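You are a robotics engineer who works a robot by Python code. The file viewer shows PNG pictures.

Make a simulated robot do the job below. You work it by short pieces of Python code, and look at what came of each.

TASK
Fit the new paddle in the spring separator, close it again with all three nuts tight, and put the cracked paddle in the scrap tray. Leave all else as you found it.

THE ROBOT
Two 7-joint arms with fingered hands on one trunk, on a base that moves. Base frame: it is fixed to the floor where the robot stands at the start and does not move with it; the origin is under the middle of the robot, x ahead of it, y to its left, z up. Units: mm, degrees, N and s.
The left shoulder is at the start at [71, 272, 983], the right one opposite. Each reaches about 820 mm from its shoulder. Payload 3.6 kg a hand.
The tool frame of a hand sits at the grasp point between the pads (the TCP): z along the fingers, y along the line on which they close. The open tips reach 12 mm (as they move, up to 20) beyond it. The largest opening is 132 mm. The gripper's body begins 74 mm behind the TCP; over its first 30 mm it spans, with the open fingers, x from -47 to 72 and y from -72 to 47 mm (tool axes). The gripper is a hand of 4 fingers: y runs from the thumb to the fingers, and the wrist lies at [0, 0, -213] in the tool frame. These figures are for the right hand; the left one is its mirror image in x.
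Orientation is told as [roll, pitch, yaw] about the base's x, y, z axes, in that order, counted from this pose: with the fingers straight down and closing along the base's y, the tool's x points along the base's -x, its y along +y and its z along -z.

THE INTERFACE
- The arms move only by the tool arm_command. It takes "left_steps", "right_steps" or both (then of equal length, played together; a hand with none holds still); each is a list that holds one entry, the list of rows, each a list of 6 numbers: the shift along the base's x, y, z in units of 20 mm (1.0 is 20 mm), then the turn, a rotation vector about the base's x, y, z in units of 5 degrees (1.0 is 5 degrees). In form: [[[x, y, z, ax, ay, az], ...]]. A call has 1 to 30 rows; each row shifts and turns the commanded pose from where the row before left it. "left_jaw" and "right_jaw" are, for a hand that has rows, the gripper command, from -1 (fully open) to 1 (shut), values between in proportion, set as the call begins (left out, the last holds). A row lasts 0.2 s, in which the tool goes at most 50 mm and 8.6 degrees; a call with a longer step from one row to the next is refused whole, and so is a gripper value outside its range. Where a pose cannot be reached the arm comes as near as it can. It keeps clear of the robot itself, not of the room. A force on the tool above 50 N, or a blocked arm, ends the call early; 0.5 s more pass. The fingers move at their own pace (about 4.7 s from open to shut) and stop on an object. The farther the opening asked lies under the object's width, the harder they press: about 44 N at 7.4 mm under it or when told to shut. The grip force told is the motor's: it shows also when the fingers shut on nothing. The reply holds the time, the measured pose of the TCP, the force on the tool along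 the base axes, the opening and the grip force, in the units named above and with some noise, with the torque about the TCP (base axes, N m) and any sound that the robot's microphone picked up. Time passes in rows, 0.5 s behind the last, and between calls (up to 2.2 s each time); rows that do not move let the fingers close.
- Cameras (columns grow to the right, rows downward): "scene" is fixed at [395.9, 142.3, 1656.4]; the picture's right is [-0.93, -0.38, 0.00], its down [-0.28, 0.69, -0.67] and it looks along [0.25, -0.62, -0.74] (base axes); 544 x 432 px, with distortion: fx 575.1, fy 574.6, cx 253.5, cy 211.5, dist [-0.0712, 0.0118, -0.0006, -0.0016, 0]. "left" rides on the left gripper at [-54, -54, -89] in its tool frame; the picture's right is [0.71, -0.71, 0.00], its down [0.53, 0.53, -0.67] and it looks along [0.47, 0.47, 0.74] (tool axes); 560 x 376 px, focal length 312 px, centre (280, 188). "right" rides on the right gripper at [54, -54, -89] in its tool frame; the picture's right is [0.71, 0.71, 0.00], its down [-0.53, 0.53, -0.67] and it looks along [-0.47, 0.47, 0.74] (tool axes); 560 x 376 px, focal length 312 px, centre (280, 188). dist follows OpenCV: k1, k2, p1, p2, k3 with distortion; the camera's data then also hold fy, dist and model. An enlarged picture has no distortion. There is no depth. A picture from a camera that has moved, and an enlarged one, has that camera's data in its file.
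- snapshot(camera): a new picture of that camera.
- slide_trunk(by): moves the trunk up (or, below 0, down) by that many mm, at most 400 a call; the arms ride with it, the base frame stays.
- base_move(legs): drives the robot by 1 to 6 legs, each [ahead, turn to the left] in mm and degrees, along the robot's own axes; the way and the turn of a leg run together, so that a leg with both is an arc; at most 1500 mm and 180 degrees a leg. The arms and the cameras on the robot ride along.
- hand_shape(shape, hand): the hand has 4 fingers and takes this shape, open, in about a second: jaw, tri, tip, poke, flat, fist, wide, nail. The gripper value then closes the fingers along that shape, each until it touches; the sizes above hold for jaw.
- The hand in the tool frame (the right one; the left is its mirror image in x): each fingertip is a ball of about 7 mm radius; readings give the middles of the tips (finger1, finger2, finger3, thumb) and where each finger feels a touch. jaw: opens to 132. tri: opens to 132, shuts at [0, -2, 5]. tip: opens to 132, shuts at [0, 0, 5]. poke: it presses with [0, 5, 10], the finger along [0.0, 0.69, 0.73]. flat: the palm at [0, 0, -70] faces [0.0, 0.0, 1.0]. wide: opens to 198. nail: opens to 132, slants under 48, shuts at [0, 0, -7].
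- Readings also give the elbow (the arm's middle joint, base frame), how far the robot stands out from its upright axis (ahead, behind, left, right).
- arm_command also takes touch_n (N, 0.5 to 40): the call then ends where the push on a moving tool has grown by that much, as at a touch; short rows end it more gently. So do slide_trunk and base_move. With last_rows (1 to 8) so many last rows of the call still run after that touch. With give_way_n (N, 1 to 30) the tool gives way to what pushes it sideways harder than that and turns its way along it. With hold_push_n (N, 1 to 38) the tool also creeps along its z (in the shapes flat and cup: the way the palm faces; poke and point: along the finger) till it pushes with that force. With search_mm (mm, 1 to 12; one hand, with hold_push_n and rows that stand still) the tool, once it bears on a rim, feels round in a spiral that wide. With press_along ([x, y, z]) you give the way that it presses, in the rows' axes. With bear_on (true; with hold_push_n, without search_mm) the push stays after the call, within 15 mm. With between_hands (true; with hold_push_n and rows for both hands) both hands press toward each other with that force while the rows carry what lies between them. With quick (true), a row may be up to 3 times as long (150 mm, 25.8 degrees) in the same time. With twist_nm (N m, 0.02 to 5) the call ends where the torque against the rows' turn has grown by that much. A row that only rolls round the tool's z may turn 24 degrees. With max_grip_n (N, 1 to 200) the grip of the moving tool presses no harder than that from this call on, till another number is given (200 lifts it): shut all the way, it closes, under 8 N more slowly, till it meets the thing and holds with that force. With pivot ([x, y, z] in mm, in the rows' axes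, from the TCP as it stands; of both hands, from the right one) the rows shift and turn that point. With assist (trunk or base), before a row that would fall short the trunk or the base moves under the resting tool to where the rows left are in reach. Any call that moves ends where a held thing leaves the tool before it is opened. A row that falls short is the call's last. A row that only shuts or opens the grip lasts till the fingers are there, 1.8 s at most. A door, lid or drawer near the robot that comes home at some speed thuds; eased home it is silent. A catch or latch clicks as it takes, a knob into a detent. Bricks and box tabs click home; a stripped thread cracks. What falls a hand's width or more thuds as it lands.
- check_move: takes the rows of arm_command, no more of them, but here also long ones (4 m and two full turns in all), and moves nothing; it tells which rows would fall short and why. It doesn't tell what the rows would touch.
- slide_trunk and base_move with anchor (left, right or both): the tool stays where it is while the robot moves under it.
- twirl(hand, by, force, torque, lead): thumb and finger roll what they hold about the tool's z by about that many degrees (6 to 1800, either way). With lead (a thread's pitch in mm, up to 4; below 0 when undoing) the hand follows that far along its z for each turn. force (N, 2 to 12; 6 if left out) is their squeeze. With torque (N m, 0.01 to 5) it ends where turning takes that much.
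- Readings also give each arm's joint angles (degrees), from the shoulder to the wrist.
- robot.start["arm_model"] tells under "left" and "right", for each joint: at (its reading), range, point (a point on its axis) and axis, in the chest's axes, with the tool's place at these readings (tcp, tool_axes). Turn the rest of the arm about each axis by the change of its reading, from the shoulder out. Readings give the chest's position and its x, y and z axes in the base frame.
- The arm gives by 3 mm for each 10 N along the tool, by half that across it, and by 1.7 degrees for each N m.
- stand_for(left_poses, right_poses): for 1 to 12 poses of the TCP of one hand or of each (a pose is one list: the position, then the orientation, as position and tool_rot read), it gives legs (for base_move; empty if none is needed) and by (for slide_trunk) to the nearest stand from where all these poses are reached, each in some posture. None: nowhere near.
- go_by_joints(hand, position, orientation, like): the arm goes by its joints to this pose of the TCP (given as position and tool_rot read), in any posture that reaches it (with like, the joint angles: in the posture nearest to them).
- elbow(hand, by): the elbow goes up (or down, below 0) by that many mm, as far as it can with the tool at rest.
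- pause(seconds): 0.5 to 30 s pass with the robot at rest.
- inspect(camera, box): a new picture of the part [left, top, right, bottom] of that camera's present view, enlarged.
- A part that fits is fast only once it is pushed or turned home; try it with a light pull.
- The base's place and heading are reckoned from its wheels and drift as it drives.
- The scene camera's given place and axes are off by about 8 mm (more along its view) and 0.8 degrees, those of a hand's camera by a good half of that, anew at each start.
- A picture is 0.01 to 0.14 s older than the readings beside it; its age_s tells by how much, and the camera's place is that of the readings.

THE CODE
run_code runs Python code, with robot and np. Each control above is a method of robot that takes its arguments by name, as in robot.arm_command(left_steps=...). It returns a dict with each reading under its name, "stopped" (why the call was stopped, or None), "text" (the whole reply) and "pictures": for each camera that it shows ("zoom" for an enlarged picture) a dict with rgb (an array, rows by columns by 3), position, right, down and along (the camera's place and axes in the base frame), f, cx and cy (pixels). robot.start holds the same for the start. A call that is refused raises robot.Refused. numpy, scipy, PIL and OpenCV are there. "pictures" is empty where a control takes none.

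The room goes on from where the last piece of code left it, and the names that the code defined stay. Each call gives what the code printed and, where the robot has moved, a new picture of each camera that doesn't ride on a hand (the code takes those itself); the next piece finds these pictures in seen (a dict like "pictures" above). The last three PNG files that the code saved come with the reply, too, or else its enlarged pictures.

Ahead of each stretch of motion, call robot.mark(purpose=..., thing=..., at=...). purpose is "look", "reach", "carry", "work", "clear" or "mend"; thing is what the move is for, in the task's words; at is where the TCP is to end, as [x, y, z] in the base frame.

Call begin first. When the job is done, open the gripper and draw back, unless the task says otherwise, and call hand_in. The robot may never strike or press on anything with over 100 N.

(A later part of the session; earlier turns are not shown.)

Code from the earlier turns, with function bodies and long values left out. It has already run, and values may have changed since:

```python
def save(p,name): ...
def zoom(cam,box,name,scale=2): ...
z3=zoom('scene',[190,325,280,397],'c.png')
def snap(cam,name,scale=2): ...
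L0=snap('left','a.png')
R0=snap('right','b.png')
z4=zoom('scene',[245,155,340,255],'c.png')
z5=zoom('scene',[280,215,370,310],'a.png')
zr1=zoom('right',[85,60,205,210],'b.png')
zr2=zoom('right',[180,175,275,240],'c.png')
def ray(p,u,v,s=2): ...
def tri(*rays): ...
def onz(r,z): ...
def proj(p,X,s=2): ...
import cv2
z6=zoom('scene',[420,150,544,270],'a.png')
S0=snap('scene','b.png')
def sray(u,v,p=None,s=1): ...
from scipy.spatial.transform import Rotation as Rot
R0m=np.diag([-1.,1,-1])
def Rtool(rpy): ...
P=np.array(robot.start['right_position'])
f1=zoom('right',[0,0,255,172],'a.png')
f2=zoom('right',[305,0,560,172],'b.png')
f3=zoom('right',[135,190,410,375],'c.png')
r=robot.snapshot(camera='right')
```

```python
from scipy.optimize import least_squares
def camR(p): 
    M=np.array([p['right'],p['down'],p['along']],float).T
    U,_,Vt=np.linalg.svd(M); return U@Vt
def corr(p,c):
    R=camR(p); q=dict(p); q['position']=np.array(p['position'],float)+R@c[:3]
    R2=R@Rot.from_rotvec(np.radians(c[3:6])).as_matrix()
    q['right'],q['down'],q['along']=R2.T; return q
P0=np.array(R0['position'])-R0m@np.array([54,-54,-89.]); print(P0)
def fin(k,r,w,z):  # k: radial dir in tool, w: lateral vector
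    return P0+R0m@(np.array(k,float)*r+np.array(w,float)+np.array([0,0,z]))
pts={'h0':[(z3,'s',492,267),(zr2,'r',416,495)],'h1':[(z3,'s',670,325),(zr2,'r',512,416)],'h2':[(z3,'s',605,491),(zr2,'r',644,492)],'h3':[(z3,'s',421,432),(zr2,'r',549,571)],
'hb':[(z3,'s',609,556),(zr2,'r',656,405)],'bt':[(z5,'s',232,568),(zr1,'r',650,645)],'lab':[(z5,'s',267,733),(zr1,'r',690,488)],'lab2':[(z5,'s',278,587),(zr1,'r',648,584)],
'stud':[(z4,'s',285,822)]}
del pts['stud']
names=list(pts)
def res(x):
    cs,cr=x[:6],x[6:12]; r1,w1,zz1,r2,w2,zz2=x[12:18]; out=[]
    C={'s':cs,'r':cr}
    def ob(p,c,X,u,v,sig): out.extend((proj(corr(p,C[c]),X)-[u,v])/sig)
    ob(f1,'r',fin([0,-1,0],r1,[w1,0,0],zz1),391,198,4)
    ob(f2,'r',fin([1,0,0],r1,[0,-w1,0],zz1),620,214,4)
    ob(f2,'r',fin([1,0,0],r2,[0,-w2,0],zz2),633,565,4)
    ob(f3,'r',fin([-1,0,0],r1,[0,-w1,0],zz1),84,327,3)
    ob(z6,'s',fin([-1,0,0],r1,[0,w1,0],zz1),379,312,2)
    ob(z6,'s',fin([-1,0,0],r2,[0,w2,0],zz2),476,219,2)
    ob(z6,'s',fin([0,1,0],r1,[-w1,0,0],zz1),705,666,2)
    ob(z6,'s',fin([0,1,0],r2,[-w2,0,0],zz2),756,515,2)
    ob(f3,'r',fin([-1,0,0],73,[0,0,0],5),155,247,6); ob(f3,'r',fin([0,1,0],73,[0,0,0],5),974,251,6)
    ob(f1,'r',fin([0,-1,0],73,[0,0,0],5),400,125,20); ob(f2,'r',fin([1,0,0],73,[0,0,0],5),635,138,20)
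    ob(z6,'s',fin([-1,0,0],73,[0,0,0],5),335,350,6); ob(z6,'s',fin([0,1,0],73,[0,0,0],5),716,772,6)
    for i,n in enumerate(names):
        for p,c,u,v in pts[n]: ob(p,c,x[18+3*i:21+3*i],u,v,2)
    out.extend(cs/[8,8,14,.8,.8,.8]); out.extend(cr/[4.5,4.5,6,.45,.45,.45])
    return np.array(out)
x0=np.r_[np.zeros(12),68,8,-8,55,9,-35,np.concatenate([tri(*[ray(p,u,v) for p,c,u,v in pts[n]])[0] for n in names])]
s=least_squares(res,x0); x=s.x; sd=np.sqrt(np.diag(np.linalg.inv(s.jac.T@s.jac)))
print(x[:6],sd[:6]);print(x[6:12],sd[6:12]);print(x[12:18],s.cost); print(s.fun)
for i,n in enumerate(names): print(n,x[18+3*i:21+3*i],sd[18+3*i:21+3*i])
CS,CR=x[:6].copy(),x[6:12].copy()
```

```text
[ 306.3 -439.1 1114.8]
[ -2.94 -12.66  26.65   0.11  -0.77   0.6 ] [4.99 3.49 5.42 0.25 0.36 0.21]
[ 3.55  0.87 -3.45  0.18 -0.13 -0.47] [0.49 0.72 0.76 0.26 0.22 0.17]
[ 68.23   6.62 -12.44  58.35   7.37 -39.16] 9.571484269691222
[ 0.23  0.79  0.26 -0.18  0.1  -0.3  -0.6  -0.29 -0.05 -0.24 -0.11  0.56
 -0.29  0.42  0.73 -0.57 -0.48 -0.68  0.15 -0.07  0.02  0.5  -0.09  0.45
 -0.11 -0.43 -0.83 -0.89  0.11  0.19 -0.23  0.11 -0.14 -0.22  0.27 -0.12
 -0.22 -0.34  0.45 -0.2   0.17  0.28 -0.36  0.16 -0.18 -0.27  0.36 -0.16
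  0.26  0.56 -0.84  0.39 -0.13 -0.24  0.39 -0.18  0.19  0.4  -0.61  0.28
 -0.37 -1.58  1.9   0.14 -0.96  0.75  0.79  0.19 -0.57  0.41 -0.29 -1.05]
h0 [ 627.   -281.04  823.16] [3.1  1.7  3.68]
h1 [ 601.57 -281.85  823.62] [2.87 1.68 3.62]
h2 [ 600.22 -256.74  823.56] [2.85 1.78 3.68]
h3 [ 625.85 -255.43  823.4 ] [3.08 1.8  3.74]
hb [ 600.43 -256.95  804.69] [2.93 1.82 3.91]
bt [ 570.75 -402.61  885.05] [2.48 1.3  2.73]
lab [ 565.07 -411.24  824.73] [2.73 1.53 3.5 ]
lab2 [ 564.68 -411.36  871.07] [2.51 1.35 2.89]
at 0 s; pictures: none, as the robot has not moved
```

```python
def S(p,u,v): return ray(corr(p,CS),u,v)
def onvert(r,xy):
    o,d=r; t=((np.array(xy[:2])-o[:2])@d[:2])/(d[:2]@d[:2]); return o+t*d
zt=886
A=onz(S(z4,285,822),zt); print('studA base',A)
for n,uv in dict(studtop=(282,553),nuttop=(282,555)).items(): print(n,onvert(S(z4,*uv),A))
zn=onvert(S(z4,282,555),A)[2]
NA=onz(S(z4,282,555),zn);NB=onz(S(z4,787,89),zn); print(NA,NB,np.linalg.norm(NA-NB),np.degrees(np.arctan2(*(NA-NB)[1::-1])))
C=(NA+NB)/2; print('C',C)
print('nut dia',np.linalg.norm(onz(S(z4,211,558),zn)-onz(S(z4,354,553),zn)))
for n,uv in dict(funneltop=(549,240),necktop=(547,304),neckbot=(544,372),lid=(545,375),spindletop=(540,437),hubtop=(538,478),disc=(535,555)).items(): print(n,onvert(S(z4,*uv),C))
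def w(a,b,z): return np.linalg.norm(onz(S(z4,*a),z)-onz(S(z4,*b),z))
print('funnel',w((405,240),(694,240),985),'neck',w((457,368),(632,368),955),'lid',w((205,375),(884,375),955),'black',w((473,440),(607,440),935),'disc',w((278,555),(796,555),900))
for uv in [(447,488),(551,547),(627,472)]: print(onz(S(z4,*uv),920))
for uv in [(190,612),(296,681),(393,592),(682,165),(787,216),(869,141)]: print(onz(S(z4,*uv),zn-14))
Sc=corr(S0,CS)
for n,uv,z in [('edge1',(276,431),801),('edge2',(478,160),801),('corner_back',(352,97),801),('trayA',(101,240),826),('trayB',(165,204),826),('trayC',(208,248),826),('trayD',(141,289),826),('cardfootB',(228,232),801),('cardR',(353,128),801),('boxL',(225,234),886),('boxF',(292,278),886),('boxR',(356,210),886)]:
    print(n,onz(sray(*uv,p=Sc),z))
for z in (1000,1050,1100): print('cardtop',onz(sray(158,96,p=Sc),z),onz(sray(304,1,p=Sc),z))
print('new disc dia',np.linalg.norm(onz(S(z3,167,470),805)-onz(S(z3,937,445),805)), 'hole',[onz(S(z3,*uv),823.4) for uv in [(519,321),(610,349),(576,435),(485,406),(524,335),(599,358)]])
```

```text
studA base [ 634.36 -438.57  886.  ]
studtop [ 634.5  -438.51  964.7 ]
nuttop [ 634.5  -438.51  964.15]
[ 634.5  -438.51  964.15] [ 586.9  -589.45  964.15] 158.26033539921693 72.49674792496809
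C [ 610.7  -513.98  964.15]
nut dia 26.045115417214678
funneltop [ 610.64 -514.    983.5 ]
necktop [ 610.45 -514.06  966.38]
neckbot [ 610.39 -514.08  947.65]
lid [ 610.18 -514.14  946.82]
spindletop [ 610.55 -514.03  929.21]
hubtop [ 610.55 -514.03  917.32]
disc [ 610.41 -514.07  894.4 ]
funnel 53.899498458312785 neck 33.31451347367062 lid 129.09332866784624 black 25.90452863514478 disc 102.91504197785169
[ 625.5 -502.7  920. ]
[ 601.36 -495.58  920.  ]
[ 594.09 -519.57  920.  ]
[ 649.72 -430.78  950.15]
[ 625.49 -422.54  950.15]
[ 616.72 -448.99  950.15]
[ 603.26 -575.4   950.15]
[ 579.38 -569.23  950.15]
[ 570.67 -595.49  950.15]
edge1 [ 514.05 -189.03  801.  ]
edge2 [ 316.47 -899.63  801.  ]
corner_back [  631.72 -1016.13   801.  ]
trayA [ 939.43 -392.89  826.  ]
trayB [ 871.39 -517.59  826.  ]
trayC [ 746.06 -449.18  826.  ]
trayD [ 815.08 -324.67  826.  ]
cardfootB [ 737.37 -516.17  801.  ]
cardR [ 598.08 -903.76  801.  ]
boxL [ 707.27 -446.28  886.  ]
boxF [ 568.73 -401.38  886.  ]
boxR [ 512.62 -582.64  886.  ]
cardtop [ 916.84 -622.04 1000.  ] [  779.31 -1062.09  1000.  ]
cardtop [ 877.48 -564.67 1050.  ] [ 750.6  -970.61 1050.  ]
cardtop [ 838.11 -507.29 1100.  ] [ 721.9  -879.12 1100.  ]
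new disc dia 103.10339042850387 hole [array([ 620.43, -275.01,  823.4 ]), array([ 607.58, -275.73,  823.4 ]), array([ 606.84, -262.65,  823.4 ]), array([ 619.63, -262.03,  823.4 ]), array([ 618.99, -273.37,  823.4 ]), array([ 608.42, -273.98,  823.4 ])]
at 0 s; pictures: none, as the robot has not moved
```

```python
Rc=corr(R0,CR)
print('leg foot',onz(ray(Rc,590,203),0),onz(ray(Rc,609,233),0))
print('other thing',[onz(ray(Rc,*uv),801) for uv in [(432,633),(501,617),(560,670),(695,642)]])
print('seam edge',onz(ray(Rc,677,539),801),onz(ray(Rc,310,0),801))
for z in (50,150,250,350): print(z,'base',[onz(ray(L0,*uv),z)[:2] for uv in [(495,92),(552,105),(665,265)]],[onz(ray(Rc,*uv),z)[:2] for uv in [(830,178),(745,45),(825,135)]])
for z in (700,800,900): print(z,'body',[onz(ray(L0,*uv),z)[:2] for uv in [(555,395),(522,580),(700,280),(850,170)]])
poses=[[843,-421,825,0,0,-17],[843,-421,900,0,0,-17],[611,-514,1050,0,0,-17],[611,-514,910,0,0,-17],[587,-589,1000,0,0,-17],[614,-269,818,0,0,2],[500,-770,845,0,0,-17],[500,-770,1030,0,0,-17],[534,-658,813,0,0,-17]]
r=robot.stand_for(right_poses=poses); print(r['text'])
```

```text
leg foot [629.45 -32.81   0.  ] [647.52  46.68   0.  ]
other thing [array([969.02, -21.7 , 801.  ]), array([865.88,  14.44, 801.  ]), array([924.28, 185.33, 801.  ]), array([722.83, 251.73, 801.  ])]
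seam edge [585.45  32.34 801.  ] [ 405.84 -539.88  801.  ]
50 base [array([231.63, 225.71]), array([145.31, 170.77]), array([-255.98,  236.2 ])] [array([247.75, 235.02]), array([232.88, -78.31]), array([213.03, 153.1 ])]
150 base [array([246.54, 196.37]), array([167.74, 146.21]), array([-198.59,  205.93])] [array([247.83, 172.21]), array([ 234.24, -114.05]), array([216.1 ,  97.36])]
250 base [array([261.45, 167.02]), array([190.17, 121.65]), array([-141.21,  175.67])] [array([247.9 , 109.39]), array([ 235.6 , -149.78]), array([219.18,  41.63])]
350 base [array([276.36, 137.67]), array([212.6 ,  97.09]), array([-83.82, 145.41])] [array([247.97,  46.57]), array([ 236.96, -185.52]), array([222.26, -14.11])]
700 body [array([ 72.45, 229.81]), array([-164.7,  542.1]), array([80.81, 26.5 ]), array([  80.19, -125.88])]
800 body [array([138.79, 161.33]), array([-50.75, 410.92]), array([145.47,  -1.15]), array([ 144.97, -122.93])]
900 body [array([205.12,  92.86]), array([ 63.21, 279.73]), array([210.13, -28.8 ]), array([ 209.75, -119.98])]
legs: [[0.0, -26.6], [335.4, 0.0], [0.0, 26.6]]
by: 0.0
at 0 s; pictures: scene
```

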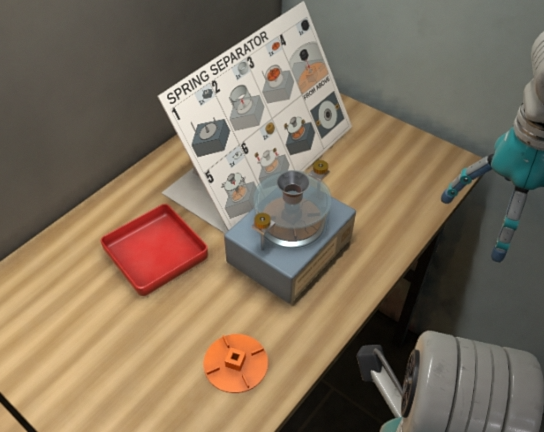

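```python
AM=robot.start['arm_model']['right']
def fk(q,chp,cha):
    R=np.eye(3);t=np.zeros(3);elb=None
    for i in range(7):
        a=np.array(AM['axis'][i]);p=np.array(AM['point'][i])
        if i==3: elb=R@p+t
        Ri=Rot.from_rotvec(a/np.linalg.norm(a)*np.radians(q[i]-AM['at'][i])).as_matrix()
        t=t+R@(p-Ri@p);R=R@Ri
    Cm=np.array(cha).T
    return chp+Cm@(R@np.array(AM['tcp'])+t),Cm@R@np.array(AM['tool_axes']).T,chp+Cm@elb
rng=np.array(AM['range'])
def ik(pose,chp,cha,q0):
    Rt=Rtool(pose[3:])
    def f(q):
        p,R,e=fk(q,chp,cha)
        m=(q-rng.mean(1))/(rng[:,1]-rng[:,0])*2
        return np.r_[p-pose[:3],300*Rot.from_matrix(R@Rt.T).as_rotvec(),2*m**3]
    s=least_squares(f,q0,bounds=(rng[:,0],rng[:,1])); return s.x,np.linalg.norm(s.fun[:6]),fk(s.x,chp,cha)[2]
chp=np.array(robot.start['chest position']);cha=robot.start['chest axes']
print(fk(AM['at'],chp,cha)[0])
np.set_printoptions(precision=0,suppress=True)
for d,h in [(250,0),(270,0),(250,100)]:
    print(d,h)
    for po in poses:
        q,e,el=ik(np.array(po,float),chp+[d,0,h],cha,np.array(AM['at'])-[0,10,0,0,0,5,0]); print(po,q,round(e,1),el)
np.set_printoptions(precision=2,suppress=True)
```

```text
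[ 304.9  -439.92 1116.4 ]
250 0
[843, -421, 825, 0, 0, -17] [-66. 147.  68.  65. -61.  76. 120.] 39.2 [ 511. -469. 1073.]
[843, -421, 900, 0, 0, -17] [-66. 147.  81.  59. -67.  89. 120.] 39.0 [ 510. -466. 1079.]
[611, -514, 1050, 0, 0, -17] [ 13. 133.   8.  81. -47. 105. 110.] 0.0 [ 337. -506. 1169.]
[611, -514, 910, 0, 0, -17] [ 28. 125. -17. 104. -57.  86. 118.] 0.0 [ 323. -543. 1125.]
[587, -589, 1000, 0, 0, -17] [ 29. 130. -17.  83. -52.  99.  99.] 0.0 [ 312. -526. 1149.]
[614, -269, 818, 0, 0, 2] [-36. 140.  51. 124. -61.  64. 145.] 0.0 [ 448. -477. 1144.]
[500, -770, 845, 0, 0, -17] [ 34. 124. -63.  67. -46.  77.  63.] 0.0 [ 311. -556. 1105.]
[500, -770, 1030, 0, 0, -17] [-23. 129.  -9.  16. -36. 112.  46.] 0.7 [ 391. -534. 1113.]
[534, -658, 813, 0, 0, -17] [ 53. 128. -70.  97. -59.  70.  89.] 0.0 [ 279. -550. 1111.]
270 0
[843, -421, 825, 0, 0, -17] [-66. 147.  68.  66. -61.  78. 121.] 23.1 [ 531. -469. 1073.]
[843, -421, 900, 0, 0, -17] [-66. 147.  81.  60. -67.  91. 120.] 23.0 [ 530. -466. 1079.]
[611, -514, 1050, 0, 0, -17] [ 22. 133.   0.  86. -47. 105. 110.] 0.0 [ 338. -509. 1167.]
[611, -514, 910, 0, 0, -17] [ 42. 126. -29. 109. -57.  87. 118.] 0.0 [ 323. -544. 1124.]
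[587, -589, 1000, 0, 0, -17] [ 39. 132. -26.  87. -52. 100.  99.] 0.0 [ 312. -527. 1147.]
[614, -269, 818, 0, 0, 2] [-33. 139.  50. 129. -61.  64. 147.] 0.0 [ 458. -484. 1146.]
[500, -770, 845, 0, 0, -17] [ 38. 127. -69.  70. -44.  75.  61.] 0.0 [ 319. -551. 1112.]
[500, -770, 1030, 0, 0, -17] [ -1. 130. -29.  29. -36. 107.  48.] 0.1 [ 379. -530. 1135.]
[534, -658, 813, 0, 0, -17] [ 56. 131. -74. 100. -59.  69.  88.] 0.0 [ 283. -545. 1115.]
250 100
[843, -421, 825, 0, 0, -17] [-66. 147.  53.  75. -56.  58. 121.] 60.0 [ 510. -473. 1167.]
[843, -421, 900, 0, 0, -17] [-66. 147.  64.  68. -59.  72. 120.] 42.2 [ 511. -470. 1171.]
[611, -514, 1050, 0, 0, -17] [ 25. 127. -10.  99. -53.  92. 116.] 0.0 [ 323. -535. 1237.]
[611, -514, 910, 0, 0, -17] [ 24. 119. -25. 112. -65.  73. 122.] 0.0 [ 335. -559. 1198.]
[587, -589, 1000, 0, 0, -17] [ 44. 126. -40.  98. -58.  86. 104.] 0.0 [ 301. -548. 1219.]
[614, -269, 818, 0, 0, 2] [-52. 146.  50. 125. -77.  51. 154.] 0.0 [ 494. -464. 1208.]
[500, -770, 845, 0, 0, -17] [ 21. 118. -62.  71. -41.  61.  61.] 0.0 [ 329. -569. 1177.]
[500, -770, 1030, 0, 0, -17] [ 26. 127. -48.  56. -46.  90.  60.] 0.0 [ 319. -546. 1222.]
[534, -658, 813, 0, 0, -17] [ 32. 122. -65.  98. -58.  52.  89.] 0.0 [ 317. -563. 1192.]
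at 0 s; pictures: none, as the robot has not moved
```

```python
np.set_printoptions(precision=0,suppress=True)
def chest(x,y,h,dz=0):
    Rz=Rot.from_euler('z',h,degrees=True).as_matrix()
    return Rz@(chp-[3.4,-1.5,0])+[x,y,dz],(Rz@np.array(cha).T).T
for st,q0 in [((255,0,0),[130,50,-60,80,0,90,0]),((255,0,0),[130,50,120,80,-50,90,110]),((255,0,0),[110,40,-130,80,-50,90,110]),((300,-20,0),[25,135,2,86,-40,100,100]),((270,-30,15),[25,135,2,86,-40,100,100])]:
    print(st,q0)
    for po in poses:
        q,e,el=ik(np.array(po,float),*chest(*st),np.array(q0,float)); print(po,q,round(e,1),el)
np.set_printoptions(precision=2,suppress=True)
```

```text
(255, 0, 0) [130, 50, -60, 80, 0, 90, 0]
[843, -421, 825, 0, 0, -17] [ 135.   66. -147.  112.  -99.   40. -172.] 180.0 [ 523. -444. 1150.]
[843, -421, 900, 0, 0, -17] [ 145.   68. -147.  115.  -94.   46. -172.] 206.3 [ 495. -444. 1177.]
[611, -514, 1050, 0, 0, -17] [  84.   98.  -25.  123.  -55.  115. -172.] 207.5 [ 409. -562. 1062.]
[611, -514, 910, 0, 0, -17] [  51.   91.   -6.  135.  -69.  115. -172.] 183.9 [ 417. -575.  994.]
[587, -589, 1000, 0, 0, -17] [137.  30. 100.  88.  50.  93.  18.] 0.0 [ 562. -302. 1181.]
[614, -269, 818, 0, 0, 2] [112.  84. -92. 133. -73.  78. 156.] 0.0 [ 483. -522. 1083.]
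[500, -770, 845, 0, 0, -17] [114.  63. 111.  67.  62.  82.   6.] 0.0 [ 531. -483. 1084.]
[500, -770, 1030, 0, 0, -17] [138.  73.  96.  34.  47. 105.  22.] 0.0 [ 454. -499. 1151.]
[534, -658, 813, 0, 0, -17] [115.  40. 111.  97.  71.  78.  -2.] 0.0 [ 601. -381. 1078.]
(255, 0, 0) [130, 50, 120, 80, -50, 90, 110]
[843, -421, 825, 0, 0, -17] [113.   9. 113.  63.  79.  91.  59.] 0.0 [ 631. -225. 1027.]
[843, -421, 900, 0, 0, -17] [120.  14. 114.  57.  72.  96.  62.] 0.0 [ 621. -239. 1072.]
[611, -514, 1050, 0, 0, -17] [144.  20. 100.  88.  47.  99.  26.] 0.0 [ 545. -239. 1199.]
[611, -514, 910, 0, 0, -17] [130.  14. 106. 107.  62.  86.  15.] 0.0 [ 595. -225. 1129.]
[587, -589, 1000, 0, 0, -17] [137.  30. 100.  88.  50.  93.  18.] 0.0 [ 562. -302. 1181.]
[614, -269, 818, 0, 0, 2] [155. -21. 147. 132.  72.  70.  23.] 0.1 [ 472.  -34. 1121.]
[500, -770, 845, 0, 0, -17] [114.  63. 111.  67.  62.  82.   6.] 0.0 [ 531. -483. 1084.]
[500, -770, 1030, 0, 0, -17] [138.  73.  96.  34.  47. 105.  22.] 0.0 [ 454. -499. 1151.]
[534, -658, 813, 0, 0, -17] [115.  40. 111.  97.  71.  78.  -2.] 0.0 [ 601. -381. 1078.]
(255, 0, 0) [110, 40, -130, 80, -50, 90, 110]
[843, -421, 825, 0, 0, -17] [104.  67. -97.  63. -69.  85. 122.] 0.0 [ 558. -470. 1051.]
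[843, -421, 900, 0, 0, -17] [ 114.   66. -101.   57.  -65.   93.  119.] 0.0 [ 557. -453. 1086.]
[611, -514, 1050, 0, 0, -17] [ 170.  100. -133.   87.  -65.  115.  121.] 10.2 [ 365. -547. 1125.]
[611, -514, 910, 0, 0, -17] [ 30. 125. -18. 104. -57.  86. 117.] 0.0 [ 323. -542. 1125.]
[587, -589, 1000, 0, 0, -17] [ 29. 130. -18.  83. -52.  99.  98.] 0.0 [ 312. -525. 1149.]
[614, -269, 818, 0, 0, 2] [112.  84. -92. 133. -73.  78. 156.] 0.0 [ 483. -522. 1083.]
[500, -770, 845, 0, 0, -17] [ 34. 124. -63.  67. -45.  77.  62.] 0.0 [ 313. -554. 1105.]
[500, -770, 1030, 0, 0, -17] [ 164.   99. -147.   26.  -84.  115.   52.] 6.3 [ 376. -547. 1120.]
[534, -658, 813, 0, 0, -17] [ 53. 129. -70.  97. -59.  70.  89.] 0.0 [ 280. -549. 1111.]
(300, -20, 0) [25, 135, 2, 86, -40, 100, 100]
[843, -421, 825, 0, 0, -17] [-66. 147.  70.  70. -62.  80. 125.] 4.6 [ 557. -487. 1074.]
[843, -421, 900, 0, 0, -17] [-66. 147.  83.  63. -67.  94. 125.] 4.4 [ 557. -484. 1080.]
[611, -514, 1050, 0, 0, -17] [ 34. 134.  -7.  94. -46. 106. 115.] 0.0 [ 339. -531. 1164.]
[611, -514, 910, 0, 0, -17] [ 55. 129. -40. 116. -57.  87. 121.] 0.0 [ 325. -561. 1123.]
[587, -589, 1000, 0, 0, -17] [ 52. 134. -35.  96. -53. 101. 103.] 0.0 [ 310. -545. 1142.]
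[614, -269, 818, 0, 0, 2] [-32. 139.  52. 134. -61.  63. 154.] 0.0 [ 483. -498. 1151.]
[500, -770, 845, 0, 0, -17] [ 46. 133. -77.  79. -46.  72.  62.] 0.0 [ 316. -557. 1126.]
[500, -770, 1030, 0, 0, -17] [ 27. 135. -47.  49. -43. 103.  54.] 0.0 [ 350. -538. 1156.]
[534, -658, 813, 0, 0, -17] [ 61. 137. -79. 108. -61.  68.  90.] 0.0 [ 282. -552. 1121.]
(270, -30, 15) [25, 135, 2, 86, -40, 100, 100]
[843, -421, 825, 0, 0, -17] [-38. 133.  28.  83. -51.  71. 124.] 0.0 [ 571. -481. 1115.]
[843, -421, 900, 0, 0, -17] [-30. 133.  30.  77. -51.  83. 123.] 0.0 [ 560. -480. 1129.]
[611, -514, 1050, 0, 0, -17] [ 68. 143. -41.  99. -50. 112. 116.] 0.0 [ 351. -533. 1137.]
[611, -514, 910, 0, 0, -17] [ 84. 146. -71. 121. -61.  93. 120.] 0.0 [ 326. -552. 1093.]
[587, -589, 1000, 0, 0, -17] [ 80. 147. -61.  99. -59. 108. 102.] 0.0 [ 321. -542. 1109.]
[614, -269, 818, 0, 0, 2] [-11. 119.  32. 144. -65.  73. 163.] 0.1 [ 516. -532. 1103.]
[500, -770, 845, 0, 0, -17] [ -9. 138. -94.  78.  23.  64.  15.] 0.0 [ 497. -499. 1158.]
[500, -770, 1030, 0, 0, -17] [   5.  143. -104.   47.   12.   97.   24.] 0.0 [ 460. -490. 1181.]
[534, -658, 813, 0, 0, -17] [ 30. 147. -90. 102. -26.  51.  59.] 21.3 [ 401. -494. 1186.]
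at 0 s; pictures: none, as the robot has not moved
```

```python
np.set_printoptions(precision=0,suppress=True)
poses2=[[843,-421,822,0,0,-17],[843,-421,900,0,0,-17],[611,-514,1030,0,0,-17],[611,-514,910,0,0,-17],[587,-589,1000,0,0,-17],[635,-438,965,0,0,-17],[614,-269,818,0,0,2],[505,-750,845,0,0,-17],[520,-700,980,0,0,-17],[534,-658,813,0,0,-17],[725,-190,845,0,0,-17]]
for L,h in [(250,8),(240,12),(260,8)]:
    a=np.radians(h); st=(3.4+L/a*np.sin(a),-1.5+L/a*(1-np.cos(a)),h); print(L,h,st)
    for po in poses2:
        q,e,el=ik(np.array(po,float),*chest(*st),np.array([25,135,2,86,-40,100,100.])); print(po,q,round(e,1),el)
np.set_printoptions(precision=2,suppress=True)
```

```text
250 8 (np.float64(252.58847833624546), np.float64(15.924955863108071), 8)
[843, -421, 822, 0, 0, -17] [-57. 146.  41.  60. -44.  75. 111.] 0.1 [ 559. -418. 1091.]
[843, -421, 900, 0, 0, -17] [-52. 146.  45.  52. -46.  87. 109.] 0.1 [ 554. -411. 1108.]
[611, -514, 1030, 0, 0, -17] [ 47. 135. -30.  90. -51. 104. 108.] 0.0 [ 337. -494. 1153.]
[611, -514, 910, 0, 0, -17] [ 65. 133. -57. 108. -59.  88. 113.] 0.0 [ 322. -517. 1118.]
[587, -589, 1000, 0, 0, -17] [ 55. 137. -48.  85. -55. 101.  94.] 0.0 [ 320. -501. 1142.]
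[635, -438, 965, 0, 0, -17] [ 46. 130. -27. 107. -52.  94. 125.] 0.0 [ 356. -506. 1139.]
[614, -269, 818, 0, 0, 2] [-17. 126.  31. 134. -64.  68. 147.] 0.0 [ 453. -490. 1125.]
[505, -750, 845, 0, 0, -17] [ 29. 132. -82.  68. -26.  69.  49.] 0.0 [ 366. -508. 1135.]
[520, -700, 980, 0, 0, -17] [ 50. 139. -65.  67. -50.  96.  66.] 0.0 [ 318. -498. 1146.]
[534, -658, 813, 0, 0, -17] [ 50. 138. -83.  95. -49.  63.  76.] 0.0 [ 317. -503. 1138.]
[725, -190, 845, 0, 0, -17] [-43. 147.  57. 104. -56.  71. 160.] 0.0 [ 541. -398. 1138.]
240 12 (np.float64(241.64924790572965), np.float64(23.541005003754226), 12)
[843, -421, 822, 0, 0, -17] [-53. 141.  34.  61. -42.  74. 109.] 0.0 [ 560. -411. 1096.]
[843, -421, 900, 0, 0, -17] [-48. 141.  38.  54. -45.  86. 108.] 0.0 [ 554. -405. 1112.]
[611, -514, 1030, 0, 0, -17] [ 55. 138. -40.  89. -52. 105. 105.] 0.0 [ 339. -482. 1149.]
[611, -514, 910, 0, 0, -17] [ 70. 138. -65. 107. -60.  89. 110.] 0.0 [ 322. -502. 1115.]
[587, -589, 1000, 0, 0, -17] [ 59. 140. -55.  83. -55. 101.  90.] 0.0 [ 326. -486. 1141.]
[635, -438, 965, 0, 0, -17] [ 58. 133. -40. 107. -53.  95. 123.] 0.0 [ 355. -495. 1133.]
[614, -269, 818, 0, 0, 2] [  8. 120.   7. 137. -65.  72. 147.] 0.0 [ 449. -494. 1107.]
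[505, -750, 845, 0, 0, -17] [ 11. 132. -86.  63.  -4.  69.  36.] 0.0 [ 415. -486. 1135.]
[520, -700, 980, 0, 0, -17] [ 47. 141. -73.  62. -44.  94.  60.] 0.0 [ 338. -478. 1153.]
[534, -658, 813, 0, 0, -17] [ 39. 140. -86.  92. -37.  58.  66.] 0.0 [ 351. -476. 1156.]
[725, -190, 845, 0, 0, -17] [-36. 143.  47. 107. -54.  69. 159.] 0.0 [ 537. -392. 1146.]
260 8 (np.float64(262.5560174696953), np.float64(16.621954097632397), 8)
[843, -421, 822, 0, 0, -17] [-54. 144.  40.  64. -45.  74. 112.] 0.0 [ 560. -425. 1097.]
[843, -421, 900, 0, 0, -17] [-49. 144.  43.  57. -47.  86. 111.] 0.1 [ 553. -420. 1114.]
[611, -514, 1030, 0, 0, -17] [ 51. 136. -33.  92. -51. 105. 108.] 0.0 [ 337. -494. 1151.]
[611, -514, 910, 0, 0, -17] [ 68. 135. -60. 110. -59.  88. 112.] 0.0 [ 322. -516. 1116.]
[587, -589, 1000, 0, 0, -17] [ 58. 138. -50.  86. -55. 101.  93.] 0.0 [ 321. -500. 1141.]
[635, -438, 965, 0, 0, -17] [ 51. 131. -31. 109. -52.  95. 125.] 0.0 [ 357. -506. 1137.]
[614, -269, 818, 0, 0, 2] [-14. 124.  30. 136. -64.  69. 149.] 0.0 [ 457. -495. 1121.]
[505, -750, 845, 0, 0, -17] [ 27. 133. -83.  69. -23.  68.  47.] 0.0 [ 376. -504. 1139.]
[520, -700, 980, 0, 0, -17] [ 52. 140. -67.  68. -50.  96.  66.] 0.0 [ 321. -495. 1146.]
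[534, -658, 813, 0, 0, -17] [ 49. 139. -84.  96. -48.  62.  75.] 0.0 [ 323. -498. 1143.]
[725, -190, 845, 0, 0, -17] [-40. 147.  54. 107. -54.  69. 161.] 0.0 [ 544. -398. 1146.]
at 0 s; pictures: none, as the robot has not moved
```

```python
robot.mark(purpose='reach',thing='near lid nut of the spring separator',at=[625,-367,1114])
r=robot.base_move(legs=[[255,9]]); print(r['text']); last=r
R1=snap('right','a.png')
```

```text
time: 2.3
left_position: [609.3, 15.3, 1108.5]
left_tool_rot: [0.0, 0.1, 9.4]
left_force: [-0.2, 0.1, 0.2]
left_wrist_torque: [-0.02, -0.03, -0.02]
left_opening: 131.9
left_grip_force: 0.1
left_shape: jaw
left_fingertips: [[-72.7, 0.0, 4.5], [0.2, 73.0, 4.4], [73.8, -0.7, 5.2], [0.1, -72.0, 4.6]]
left_joint angles: [140.2, 20.6, -61.8, 59.7, -56.9, 115.2, -6.7]
left_elbow: [515.0, 252.9, 1183.0]
right_position: [627.5, -367.0, 1114.4]
right_tool_rot: [0.0, 0.0, 9.3]
right_force: [-0.1, 0.7, 0.7]
right_wrist_torque: [-0.01, -0.03, 0.02]
right_opening: 132.0
right_grip_force: 0.0
right_shape: jaw
right_fingertips: [[72.0, -0.4, 4.8], [0.7, 71.9, 5.6], [-71.7, 0.3, 4.7], [0.2, -73.8, 4.9]]
right_joint angles: [25.6, 145.8, 2.4, 86.6, -33.8, 109.7, 97.7]
right_elbow: [372.9, -429.7, 1210.6]
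trunk travel left (down, up): [-230.0, 446.0]
robot x, y, heading: [254.2, 16.0, 9.1]
stands out: [430.0, 258.0, 343.0, 528.0]
chest position: [287.4, 21.0, 952.8]
chest axes: [[0.9746, 0.1604, -0.1565], [-0.1624, 0.9867, 0.0], [0.1544, 0.0254, 0.9877]]
at 2 s; pictures: scene, a.png
```

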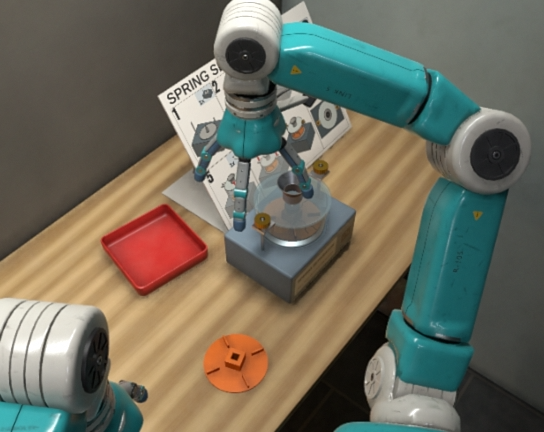

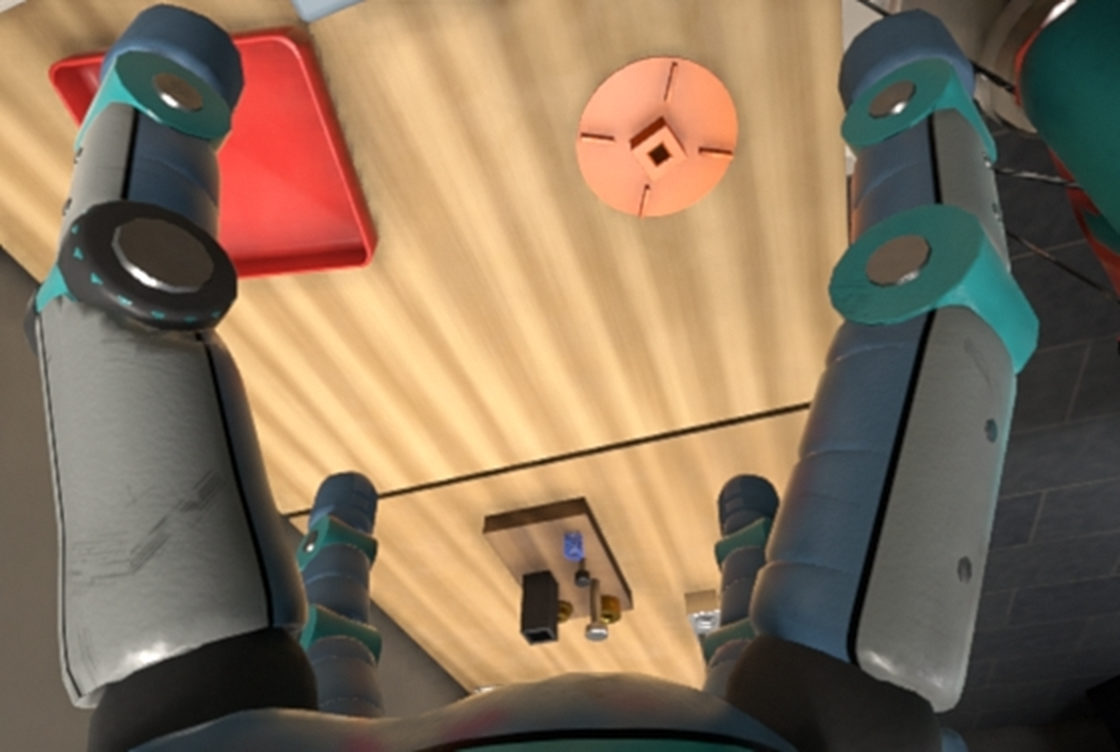

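```python
g1=zoom('scene',[185,125,320,233],'a.png')
g2=zoom('right',[265,25,395,112],'b.png')
L1=snap('left','c.png',1)
print({k:v for k,v in g2.items() if k!='rgb'})
Rn=np.array([[.7071,.7071,0],[-.5258,.5258,-.6686],[-.4728,.4728,.7436]]).T
def toolpose(p):
    R=camR(p)@np.linalg.inv(camR(dict(right=Rn[:,0],down=Rn[:,1],along=Rn[:,2])))
    return np.array(p['position'])-R@np.array([54,-54,-89.]),R
P1,Rt1=toolpose(g2); print(P1,Rot.from_matrix(Rt1@R0m).as_euler('xyz',degrees=True))
for nm,t in dict(f3d=[-68.2,6.6,-12.4],f3m=[-58.35,7.4,-39.2],f1d=[68.2,6.6,-12.4],f1m=[58.35,7.4,-39.2],f2d=[6.6,68.2,-12.4],f2m=[7.4,58.35,-39.2]).items(): print(nm,proj(corr(g1,CS),P1+Rt1@t))
for i in range(4): print(proj(corr(g2,CR),x[18+3*i:21+3*i]))
```

```text
{'position': array([ 584.1, -428.2, 1203.7]), 'right': array([-0.81,  0.58, -0.  ]), 'down': array([0.43, 0.6 , 0.67]), 'along': array([ 0.39,  0.54, -0.74]), 'f': 1341.7, 'cx': 64.6, 'cy': 702.8, 'age_s': 0.042}
[ 628.66 -366.21 1114.68] [-0.03 -0.01  9.32]
f3d [ 66.13 374.51]
f3m [108.43 263.85]
f1d [896.95 499.59]
f1m [839.29 370.74]
f2d [421.64 724.11]
f2m [436.22 555.45]
[477.29 383.9 ]
[633.08 274.81]
[724.88 415.55]
[572.46 521.53]
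at 2 s; pictures: a.png, b.png, c.png
```

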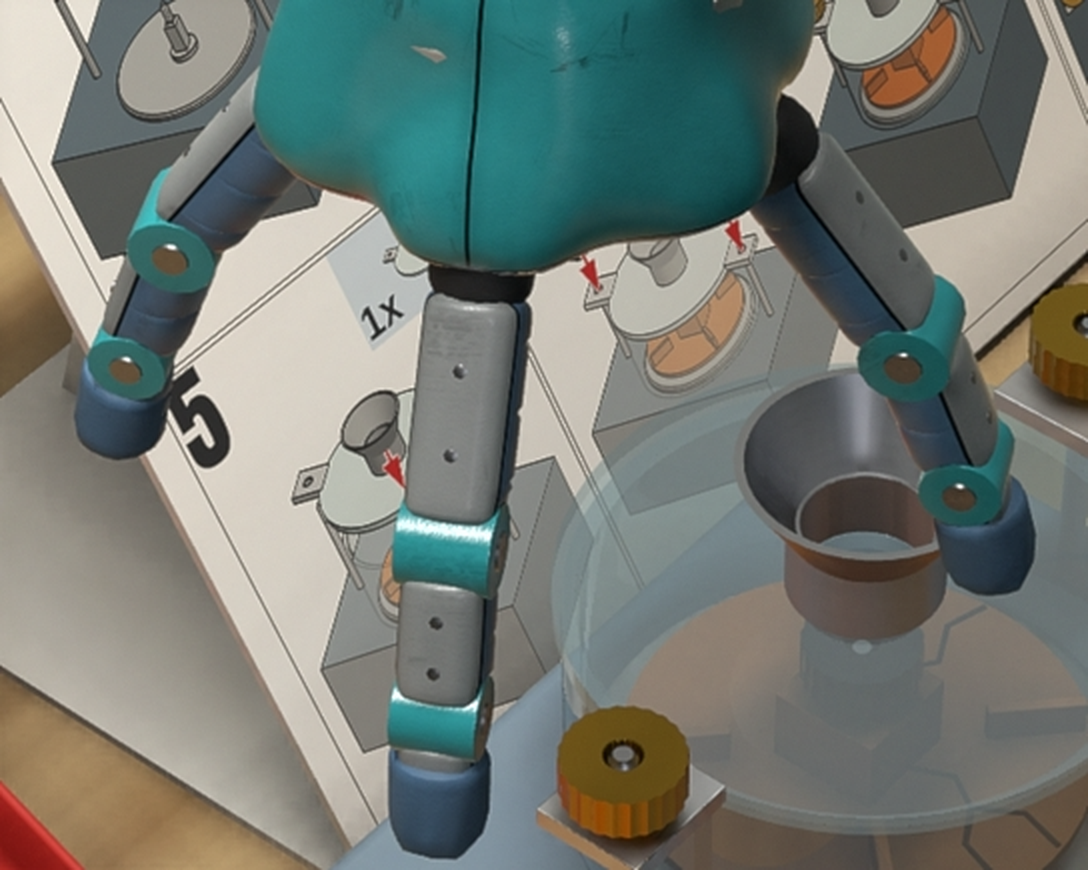

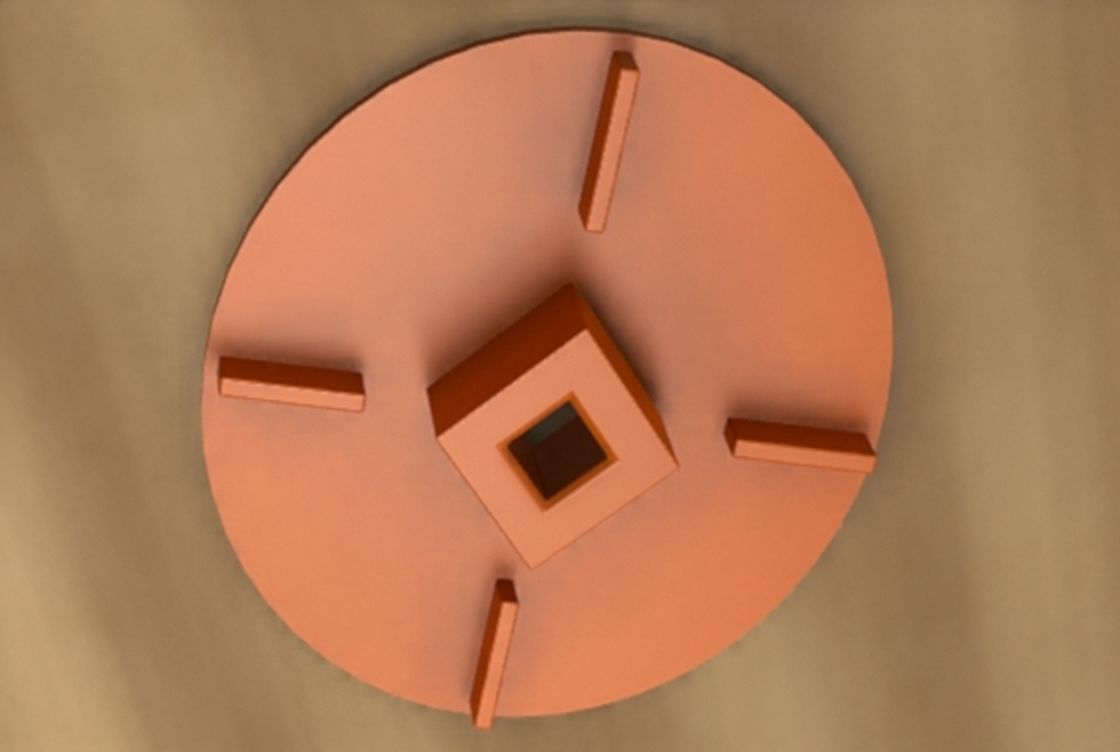

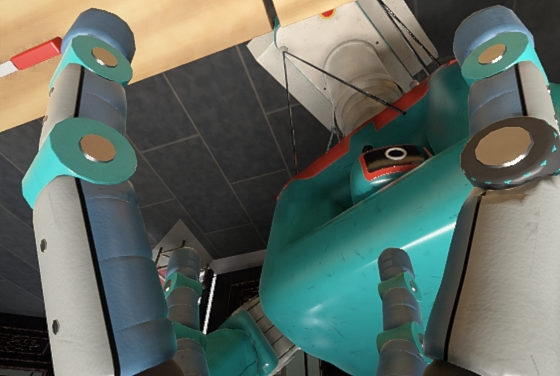

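```python
OBS=[]  # (name, pic, cam, view, u, v, sig)
def add(n,p,c,view,u,v,sig=2): OBS.append((n,p,c,view,u,v,sig))
for n in pts:
    for p,c,u,v in pts[n]: add(n,p,c,'v0' if c=='r' else None,u,v)
for n,uv in zip(['h0','h1','h2','h3'],[(438,439),(587,329),(679,466),(532,570)]): add(n,g2,'r','v1',*uv)
# finger rivets: (pic, cam, view, radial dir, lateral dir, joint, u, v, sig)
VP={'v0':(P0,R0m),'v1':((P1+np.array(last['right_position']))/2,Rt1)}
FO=[(f1,'r','v0',[0,-1],[1,0],0,391,198,4),(f2,'r','v0',[1,0],[0,-1],0,620,214,4),(f2,'r','v0',[1,0],[0,-1],1,633,565,4),(f3,'r','v0',[-1,0],[0,-1],0,84,327,3),
(z6,'s','v0',[-1,0],[0,1],0,379,312,2),(z6,'s','v0',[-1,0],[0,1],1,476,219,2),(z6,'s','v0',[0,1],[-1,0],0,705,666,2),(z6,'s','v0',[0,1],[-1,0],1,756,515,2),
(f3,'r','v0',[-1,0],[0,0],2,155,247,6),(f3,'r','v0',[0,1],[0,0],2,974,251,6),(z6,'s','v0',[-1,0],[0,0],2,335,350,6),(z6,'s','v0',[0,1],[0,0],2,716,772,6),
(g1,'s','v1',[-1,0],[0,1],0,126,371,2),(g1,'s','v1',[-1,0],[0,1],1,170,260,2),(g1,'s','v1',[1,0],[0,1],0,959,497,2),(g1,'s','v1',[1,0],[0,1],1,903,369,2),(g1,'s','v1',[0,1],[1,0],0,484,717,3),(g1,'s','v1',[0,1],[1,0],1,499,550,3),
(g1,'s','v1',[-1,0],[0,0],2,117,421,6),(g1,'s','v1',[1,0],[0,0],2,988,556,6)]
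def applyview(P,R,view,D,odo):
    d=D[view]; P=P+d[:3]; R=Rot.from_rotvec(np.radians(d[3:])).as_matrix()@R
    if view=='v0':
        Rz=Rot.from_euler('z',odo[2],degrees=True).as_matrix(); P=Rz@P+[odo[0],odo[1],0]; R=Rz@R
    return P,R
Rn=camR(dict(right=Rn[:,0],down=Rn[:,1],along=Rn[:,2]))
def handcam(p,P,R,cr):
    q=dict(p); q['position']=P+R@np.array([54,-54,-89.]); q['right'],q['down'],q['along']=(R@Rn).T
    return corr(q,cr)
PT={}
def BA(show=None):
    global CS,CR,PT,DV,FG
    nm=sorted({o[0] for o in OBS}); vs=sorted(VP)
    def unpack(x):
        D={v:x[21+6*i:27+6*i] for i,v in enumerate(vs)}; k=21+6*len(vs)
        return x[:6],x[6:12],x[12:18],x[18:21],D,{n:x[k+3*i:k+3*i+3] for i,n in enumerate(nm)}
    def res(x):
        cs,cr,fg,odo,D,X=unpack(x); out=[]
        V={v:applyview(*VP[v],v,D,odo) for v in vs}; cache={}
        def cam(p,c,view):
            if id(p) not in cache: cache[id(p)]=corr(p,cs) if c=='s' else handcam(p,*V[view],cr)
            return cache[id(p)]
        for n,p,c,view,u,v,sig in OBS: out.extend((proj(cam(p,c,view),X[n])-[u,v])/sig)
        for p,c,view,k,l,j,u,v,sig in FO:
            r_,w_,z_=[fg[:3],fg[3:],(73,0,5)][j]; t=np.r_[np.array(k)*r_+np.array(l)*w_,z_]
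            out.extend((proj(cam(p,c,view),V[view][0]+V[view][1]@t)-[u,v])/sig)
        out.extend(cs/[12,12,16,1,1,1]); out.extend(cr/[4.5,4.5,6,.45,.45,.45]); out.extend(odo/[10,10,1])
        for v in vs: out.extend(D[v]/[.5,.5,.5,.1,.1,.1])
        return np.array(out)
    x0=np.r_[CS,CR,68.2,6.6,-12.4,58.3,7.4,-39.2,0,0,0,np.zeros(6*len(vs)),np.concatenate([PT.get(n,tri(*[ray(corr(o[1],CS if o[2]=='s' else CR),o[4],o[5]) for o in OBS if o[0]==n])[0]) for n in nm])]
    s=least_squares(res,x0); sd=np.sqrt(np.diag(np.linalg.inv(s.jac.T@s.jac)))
    CS,CR,FG,odo,DV,PT=unpack(s.x); e=unpack(sd)
    print('cost',round(s.cost,1),'CS',CS,'CR',CR,e[1],'fg',FG,'odo',odo)
    for n in nm:
        if show is None or n in show: print(n,PT[n],e[5][n])
    for i,o in enumerate(OBS):
        if np.abs(s.fun[2*i:2*i+2]).max()>2: print('big',o[0],o[2],o[3],s.fun[2*i:2*i+2])
BA()
zt=PT['bt'][2]+1
A=onz(S(z4,285,822),zt); zn=onvert(S(z4,282,555),A)[2]
NA=onz(S(z4,282,555),zn);NB=onz(S(z4,787,89),zn); print(NA,NB,np.linalg.norm(NA-NB),np.degrees(np.arctan2(*(NA-NB)[1::-1])))
```

```text
cost 11.6 CS [ -8.76 -11.04  25.63   0.23  -1.     0.4 ] CR [ 3.76  1.18 -3.86  0.26 -0.24 -0.53] [0.4  0.53 0.76 0.2  0.18 0.16] fg [ 68.34   6.69 -12.88  58.48   7.4  -39.57] odo [6.12 0.74 0.27]
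bt [ 579.6  -400.09  884.43] [1.22 1.27 2.05]
h0 [ 635.38 -278.1   822.24] [1.16 1.39 2.61]
h1 [ 610.   -279.23  822.4 ] [1.13 1.38 2.59]
h2 [ 608.59 -254.05  822.26] [1.13 1.43 2.62]
h3 [ 634.18 -252.58  822.21] [1.16 1.43 2.64]
hb [ 608.74 -254.25  803.45] [1.2  1.49 2.79]
lab [ 574.05 -408.95  823.86] [1.44 1.48 2.54]
lab2 [ 573.58 -408.92  870.4 ] [1.29 1.33 2.16]
[ 643.63 -435.82  963.54] [ 596.77 -587.55  963.54] 158.80046394660278 72.83565221052451
at 2 s; pictures: none, as the robot has not moved
```

```python
def jaw(w): return float(np.clip(1-2*w/132,-1,1))
def show(r):
    global last; last=r
    print('stop:',r['stopped'],'| t',r.get('time'),'pos',r['right_position'],'rot',r['right_tool_rot'],'F',r['right_force'],'T',r['right_wrist_torque'],'open',r['right_opening'],'grip',r['right_grip_force'])
    skip=('time','left_','right_position','right_tool_rot','right_force:','right_wrist_torque:','right_opening','right_grip_force','trunk','robot x','stands','chest axes','right_shape','right_elbow')
    print('   ',' | '.join(l for l in r['text'].split('\n') if not l.startswith(skip)))
    return r
CMD=[np.array([628.1,-366.6,1114.5]),Rtool([0,0,9.3])]
def sync(r=None):
    r=r or last; CMD[0]=np.array(r['right_position'],float); CMD[1]=Rtool(r['right_tool_rot'])
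def rows_for(wps,rpy=None,step=30,n=None,rad=25,ease=True):
    W=[CMD[0]]+[np.array(w,float) for w in wps]; path=[W[0]]
    for i in range(1,len(W)-1):
        a,b,c=W[i-1],W[i],W[i+1]; la,lc=np.linalg.norm(b-a),np.linalg.norm(c-b); d=min(rad,la/2,lc/2)
        p0,p2=b+(a-b)*d/la,b+(c-b)*d/lc
        path+=[(1-t)**2*p0+2*t*(1-t)*b+t*t*p2 for t in np.linspace(0,1,9)]
    path=np.array(path+[W[-1]]); s=np.r_[0,np.cumsum(np.linalg.norm(np.diff(path,axis=0),axis=1)+1e-9)]
    Rt=CMD[1] if rpy is None else Rtool(rpy); rv=np.degrees(Rot.from_matrix(Rt@CMD[1].T).as_rotvec())
    k=1.35 if ease else 1
    n=n or int(min(30,max(1,np.ceil(k*s[-1]/step),np.ceil(k*np.linalg.norm(rv)/6))))
    t=np.linspace(0,1,n+1); f=t-0.35*np.sin(2*np.pi*t)/(2*np.pi) if ease else t
    Pp=np.array([np.interp(f*s[-1],s,path[:,j]) for j in range(3)]).T
    return np.c_[np.diff(Pp,axis=0)/20,np.outer(np.diff(f),rv)/5].tolist(),W[-1],Rt
def go(*wps,rpy=None,w=None,step=30,n=None,rad=25,ease=True,tail=0,**kw):
    rows,Pe,Rt=rows_for(wps,rpy,step,n,rad,ease); rows+=[[0]*6]*tail
    if w is not None: kw['right_jaw']=jaw(w)
    r=show(robot.arm_command(right_steps=[rows],**kw))
    if r['stopped']: sync(r)
    else: CMD[0],CMD[1]=Pe,Rt
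    return r
def chk(*wps,rpy=None,**k): print(robot.check_move(right_steps=[rows_for(wps,rpy,**k)[0]])['text'])
def still(n=1,w=None,**kw):
    if w is not None: kw['right_jaw']=jaw(w)
    return show(robot.arm_command(right_steps=[[[0]*6]*n],**kw))
YAW=-17.2
chk([643.6,-435.8,995],rpy=[0,0,YAW])
robot.mark(purpose='reach',thing='near lid nut',at=[643.6,-435.8,963])
show(robot.hand_shape(shape='tip',hand='right'))
go([643.6,-435.8,1040],[643.6,-435.8,992],rpy=[0,0,YAW],w=46,n=16)
a1=snap('right','a.png')
s1=zoom('scene',[205,140,335,250],'b.png')
```

```text
every row is in reach
right fingertips at the last pose, as now bent (base frame): [[575.0, -416.0, 992.0], [665.0, -368.0, 992.0], [712.0, -458.0, 992.0], [622.0, -507.0, 992.0]]
stop: None | t 3.2 pos [627.7, -367.3, 1114.1] rot [0.0, 0.1, 9.2] F [-0.1, -0.3, 0.0] T [-0.01, 0.01, -0.01] open 132.1 grip 0.0
    right_fingertips: [[93.9, 0.7, -6.5], [0.7, 71.9, 5.6], [-94.0, -0.1, -6.9], [0.2, -73.8, 4.9]] | right_joint angles: [25.6, 145.8, 2.4, 86.6, -33.8, 109.7, 97.7] | chest position: [289.0, 20.7, 951.7]
stop: None | t 7.5 pos [644.9, -437.3, 993.1] rot [0.1, 0.0, -17.1] F [0.5, -1.0, -0.9] T [-0.01, 0.0, 0.01] open 45.4 grip 0.1
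    right_fingertips: [[95.4, 0.3, -7.6], [0.4, 29.4, 5.9], [-95.2, 0.0, -7.5], [-0.4, -29.4, 4.6]] | right_joint angles: [42.4, 135.7, -24.1, 102.9, -47.1, 95.5, 121.3] | right joints allow a turn about the tool's z of: [60.0, -300.0] | chest position: [287.7, 21.5, 953.9]
at 7 s; pictures: scene, a.png, b.png
```

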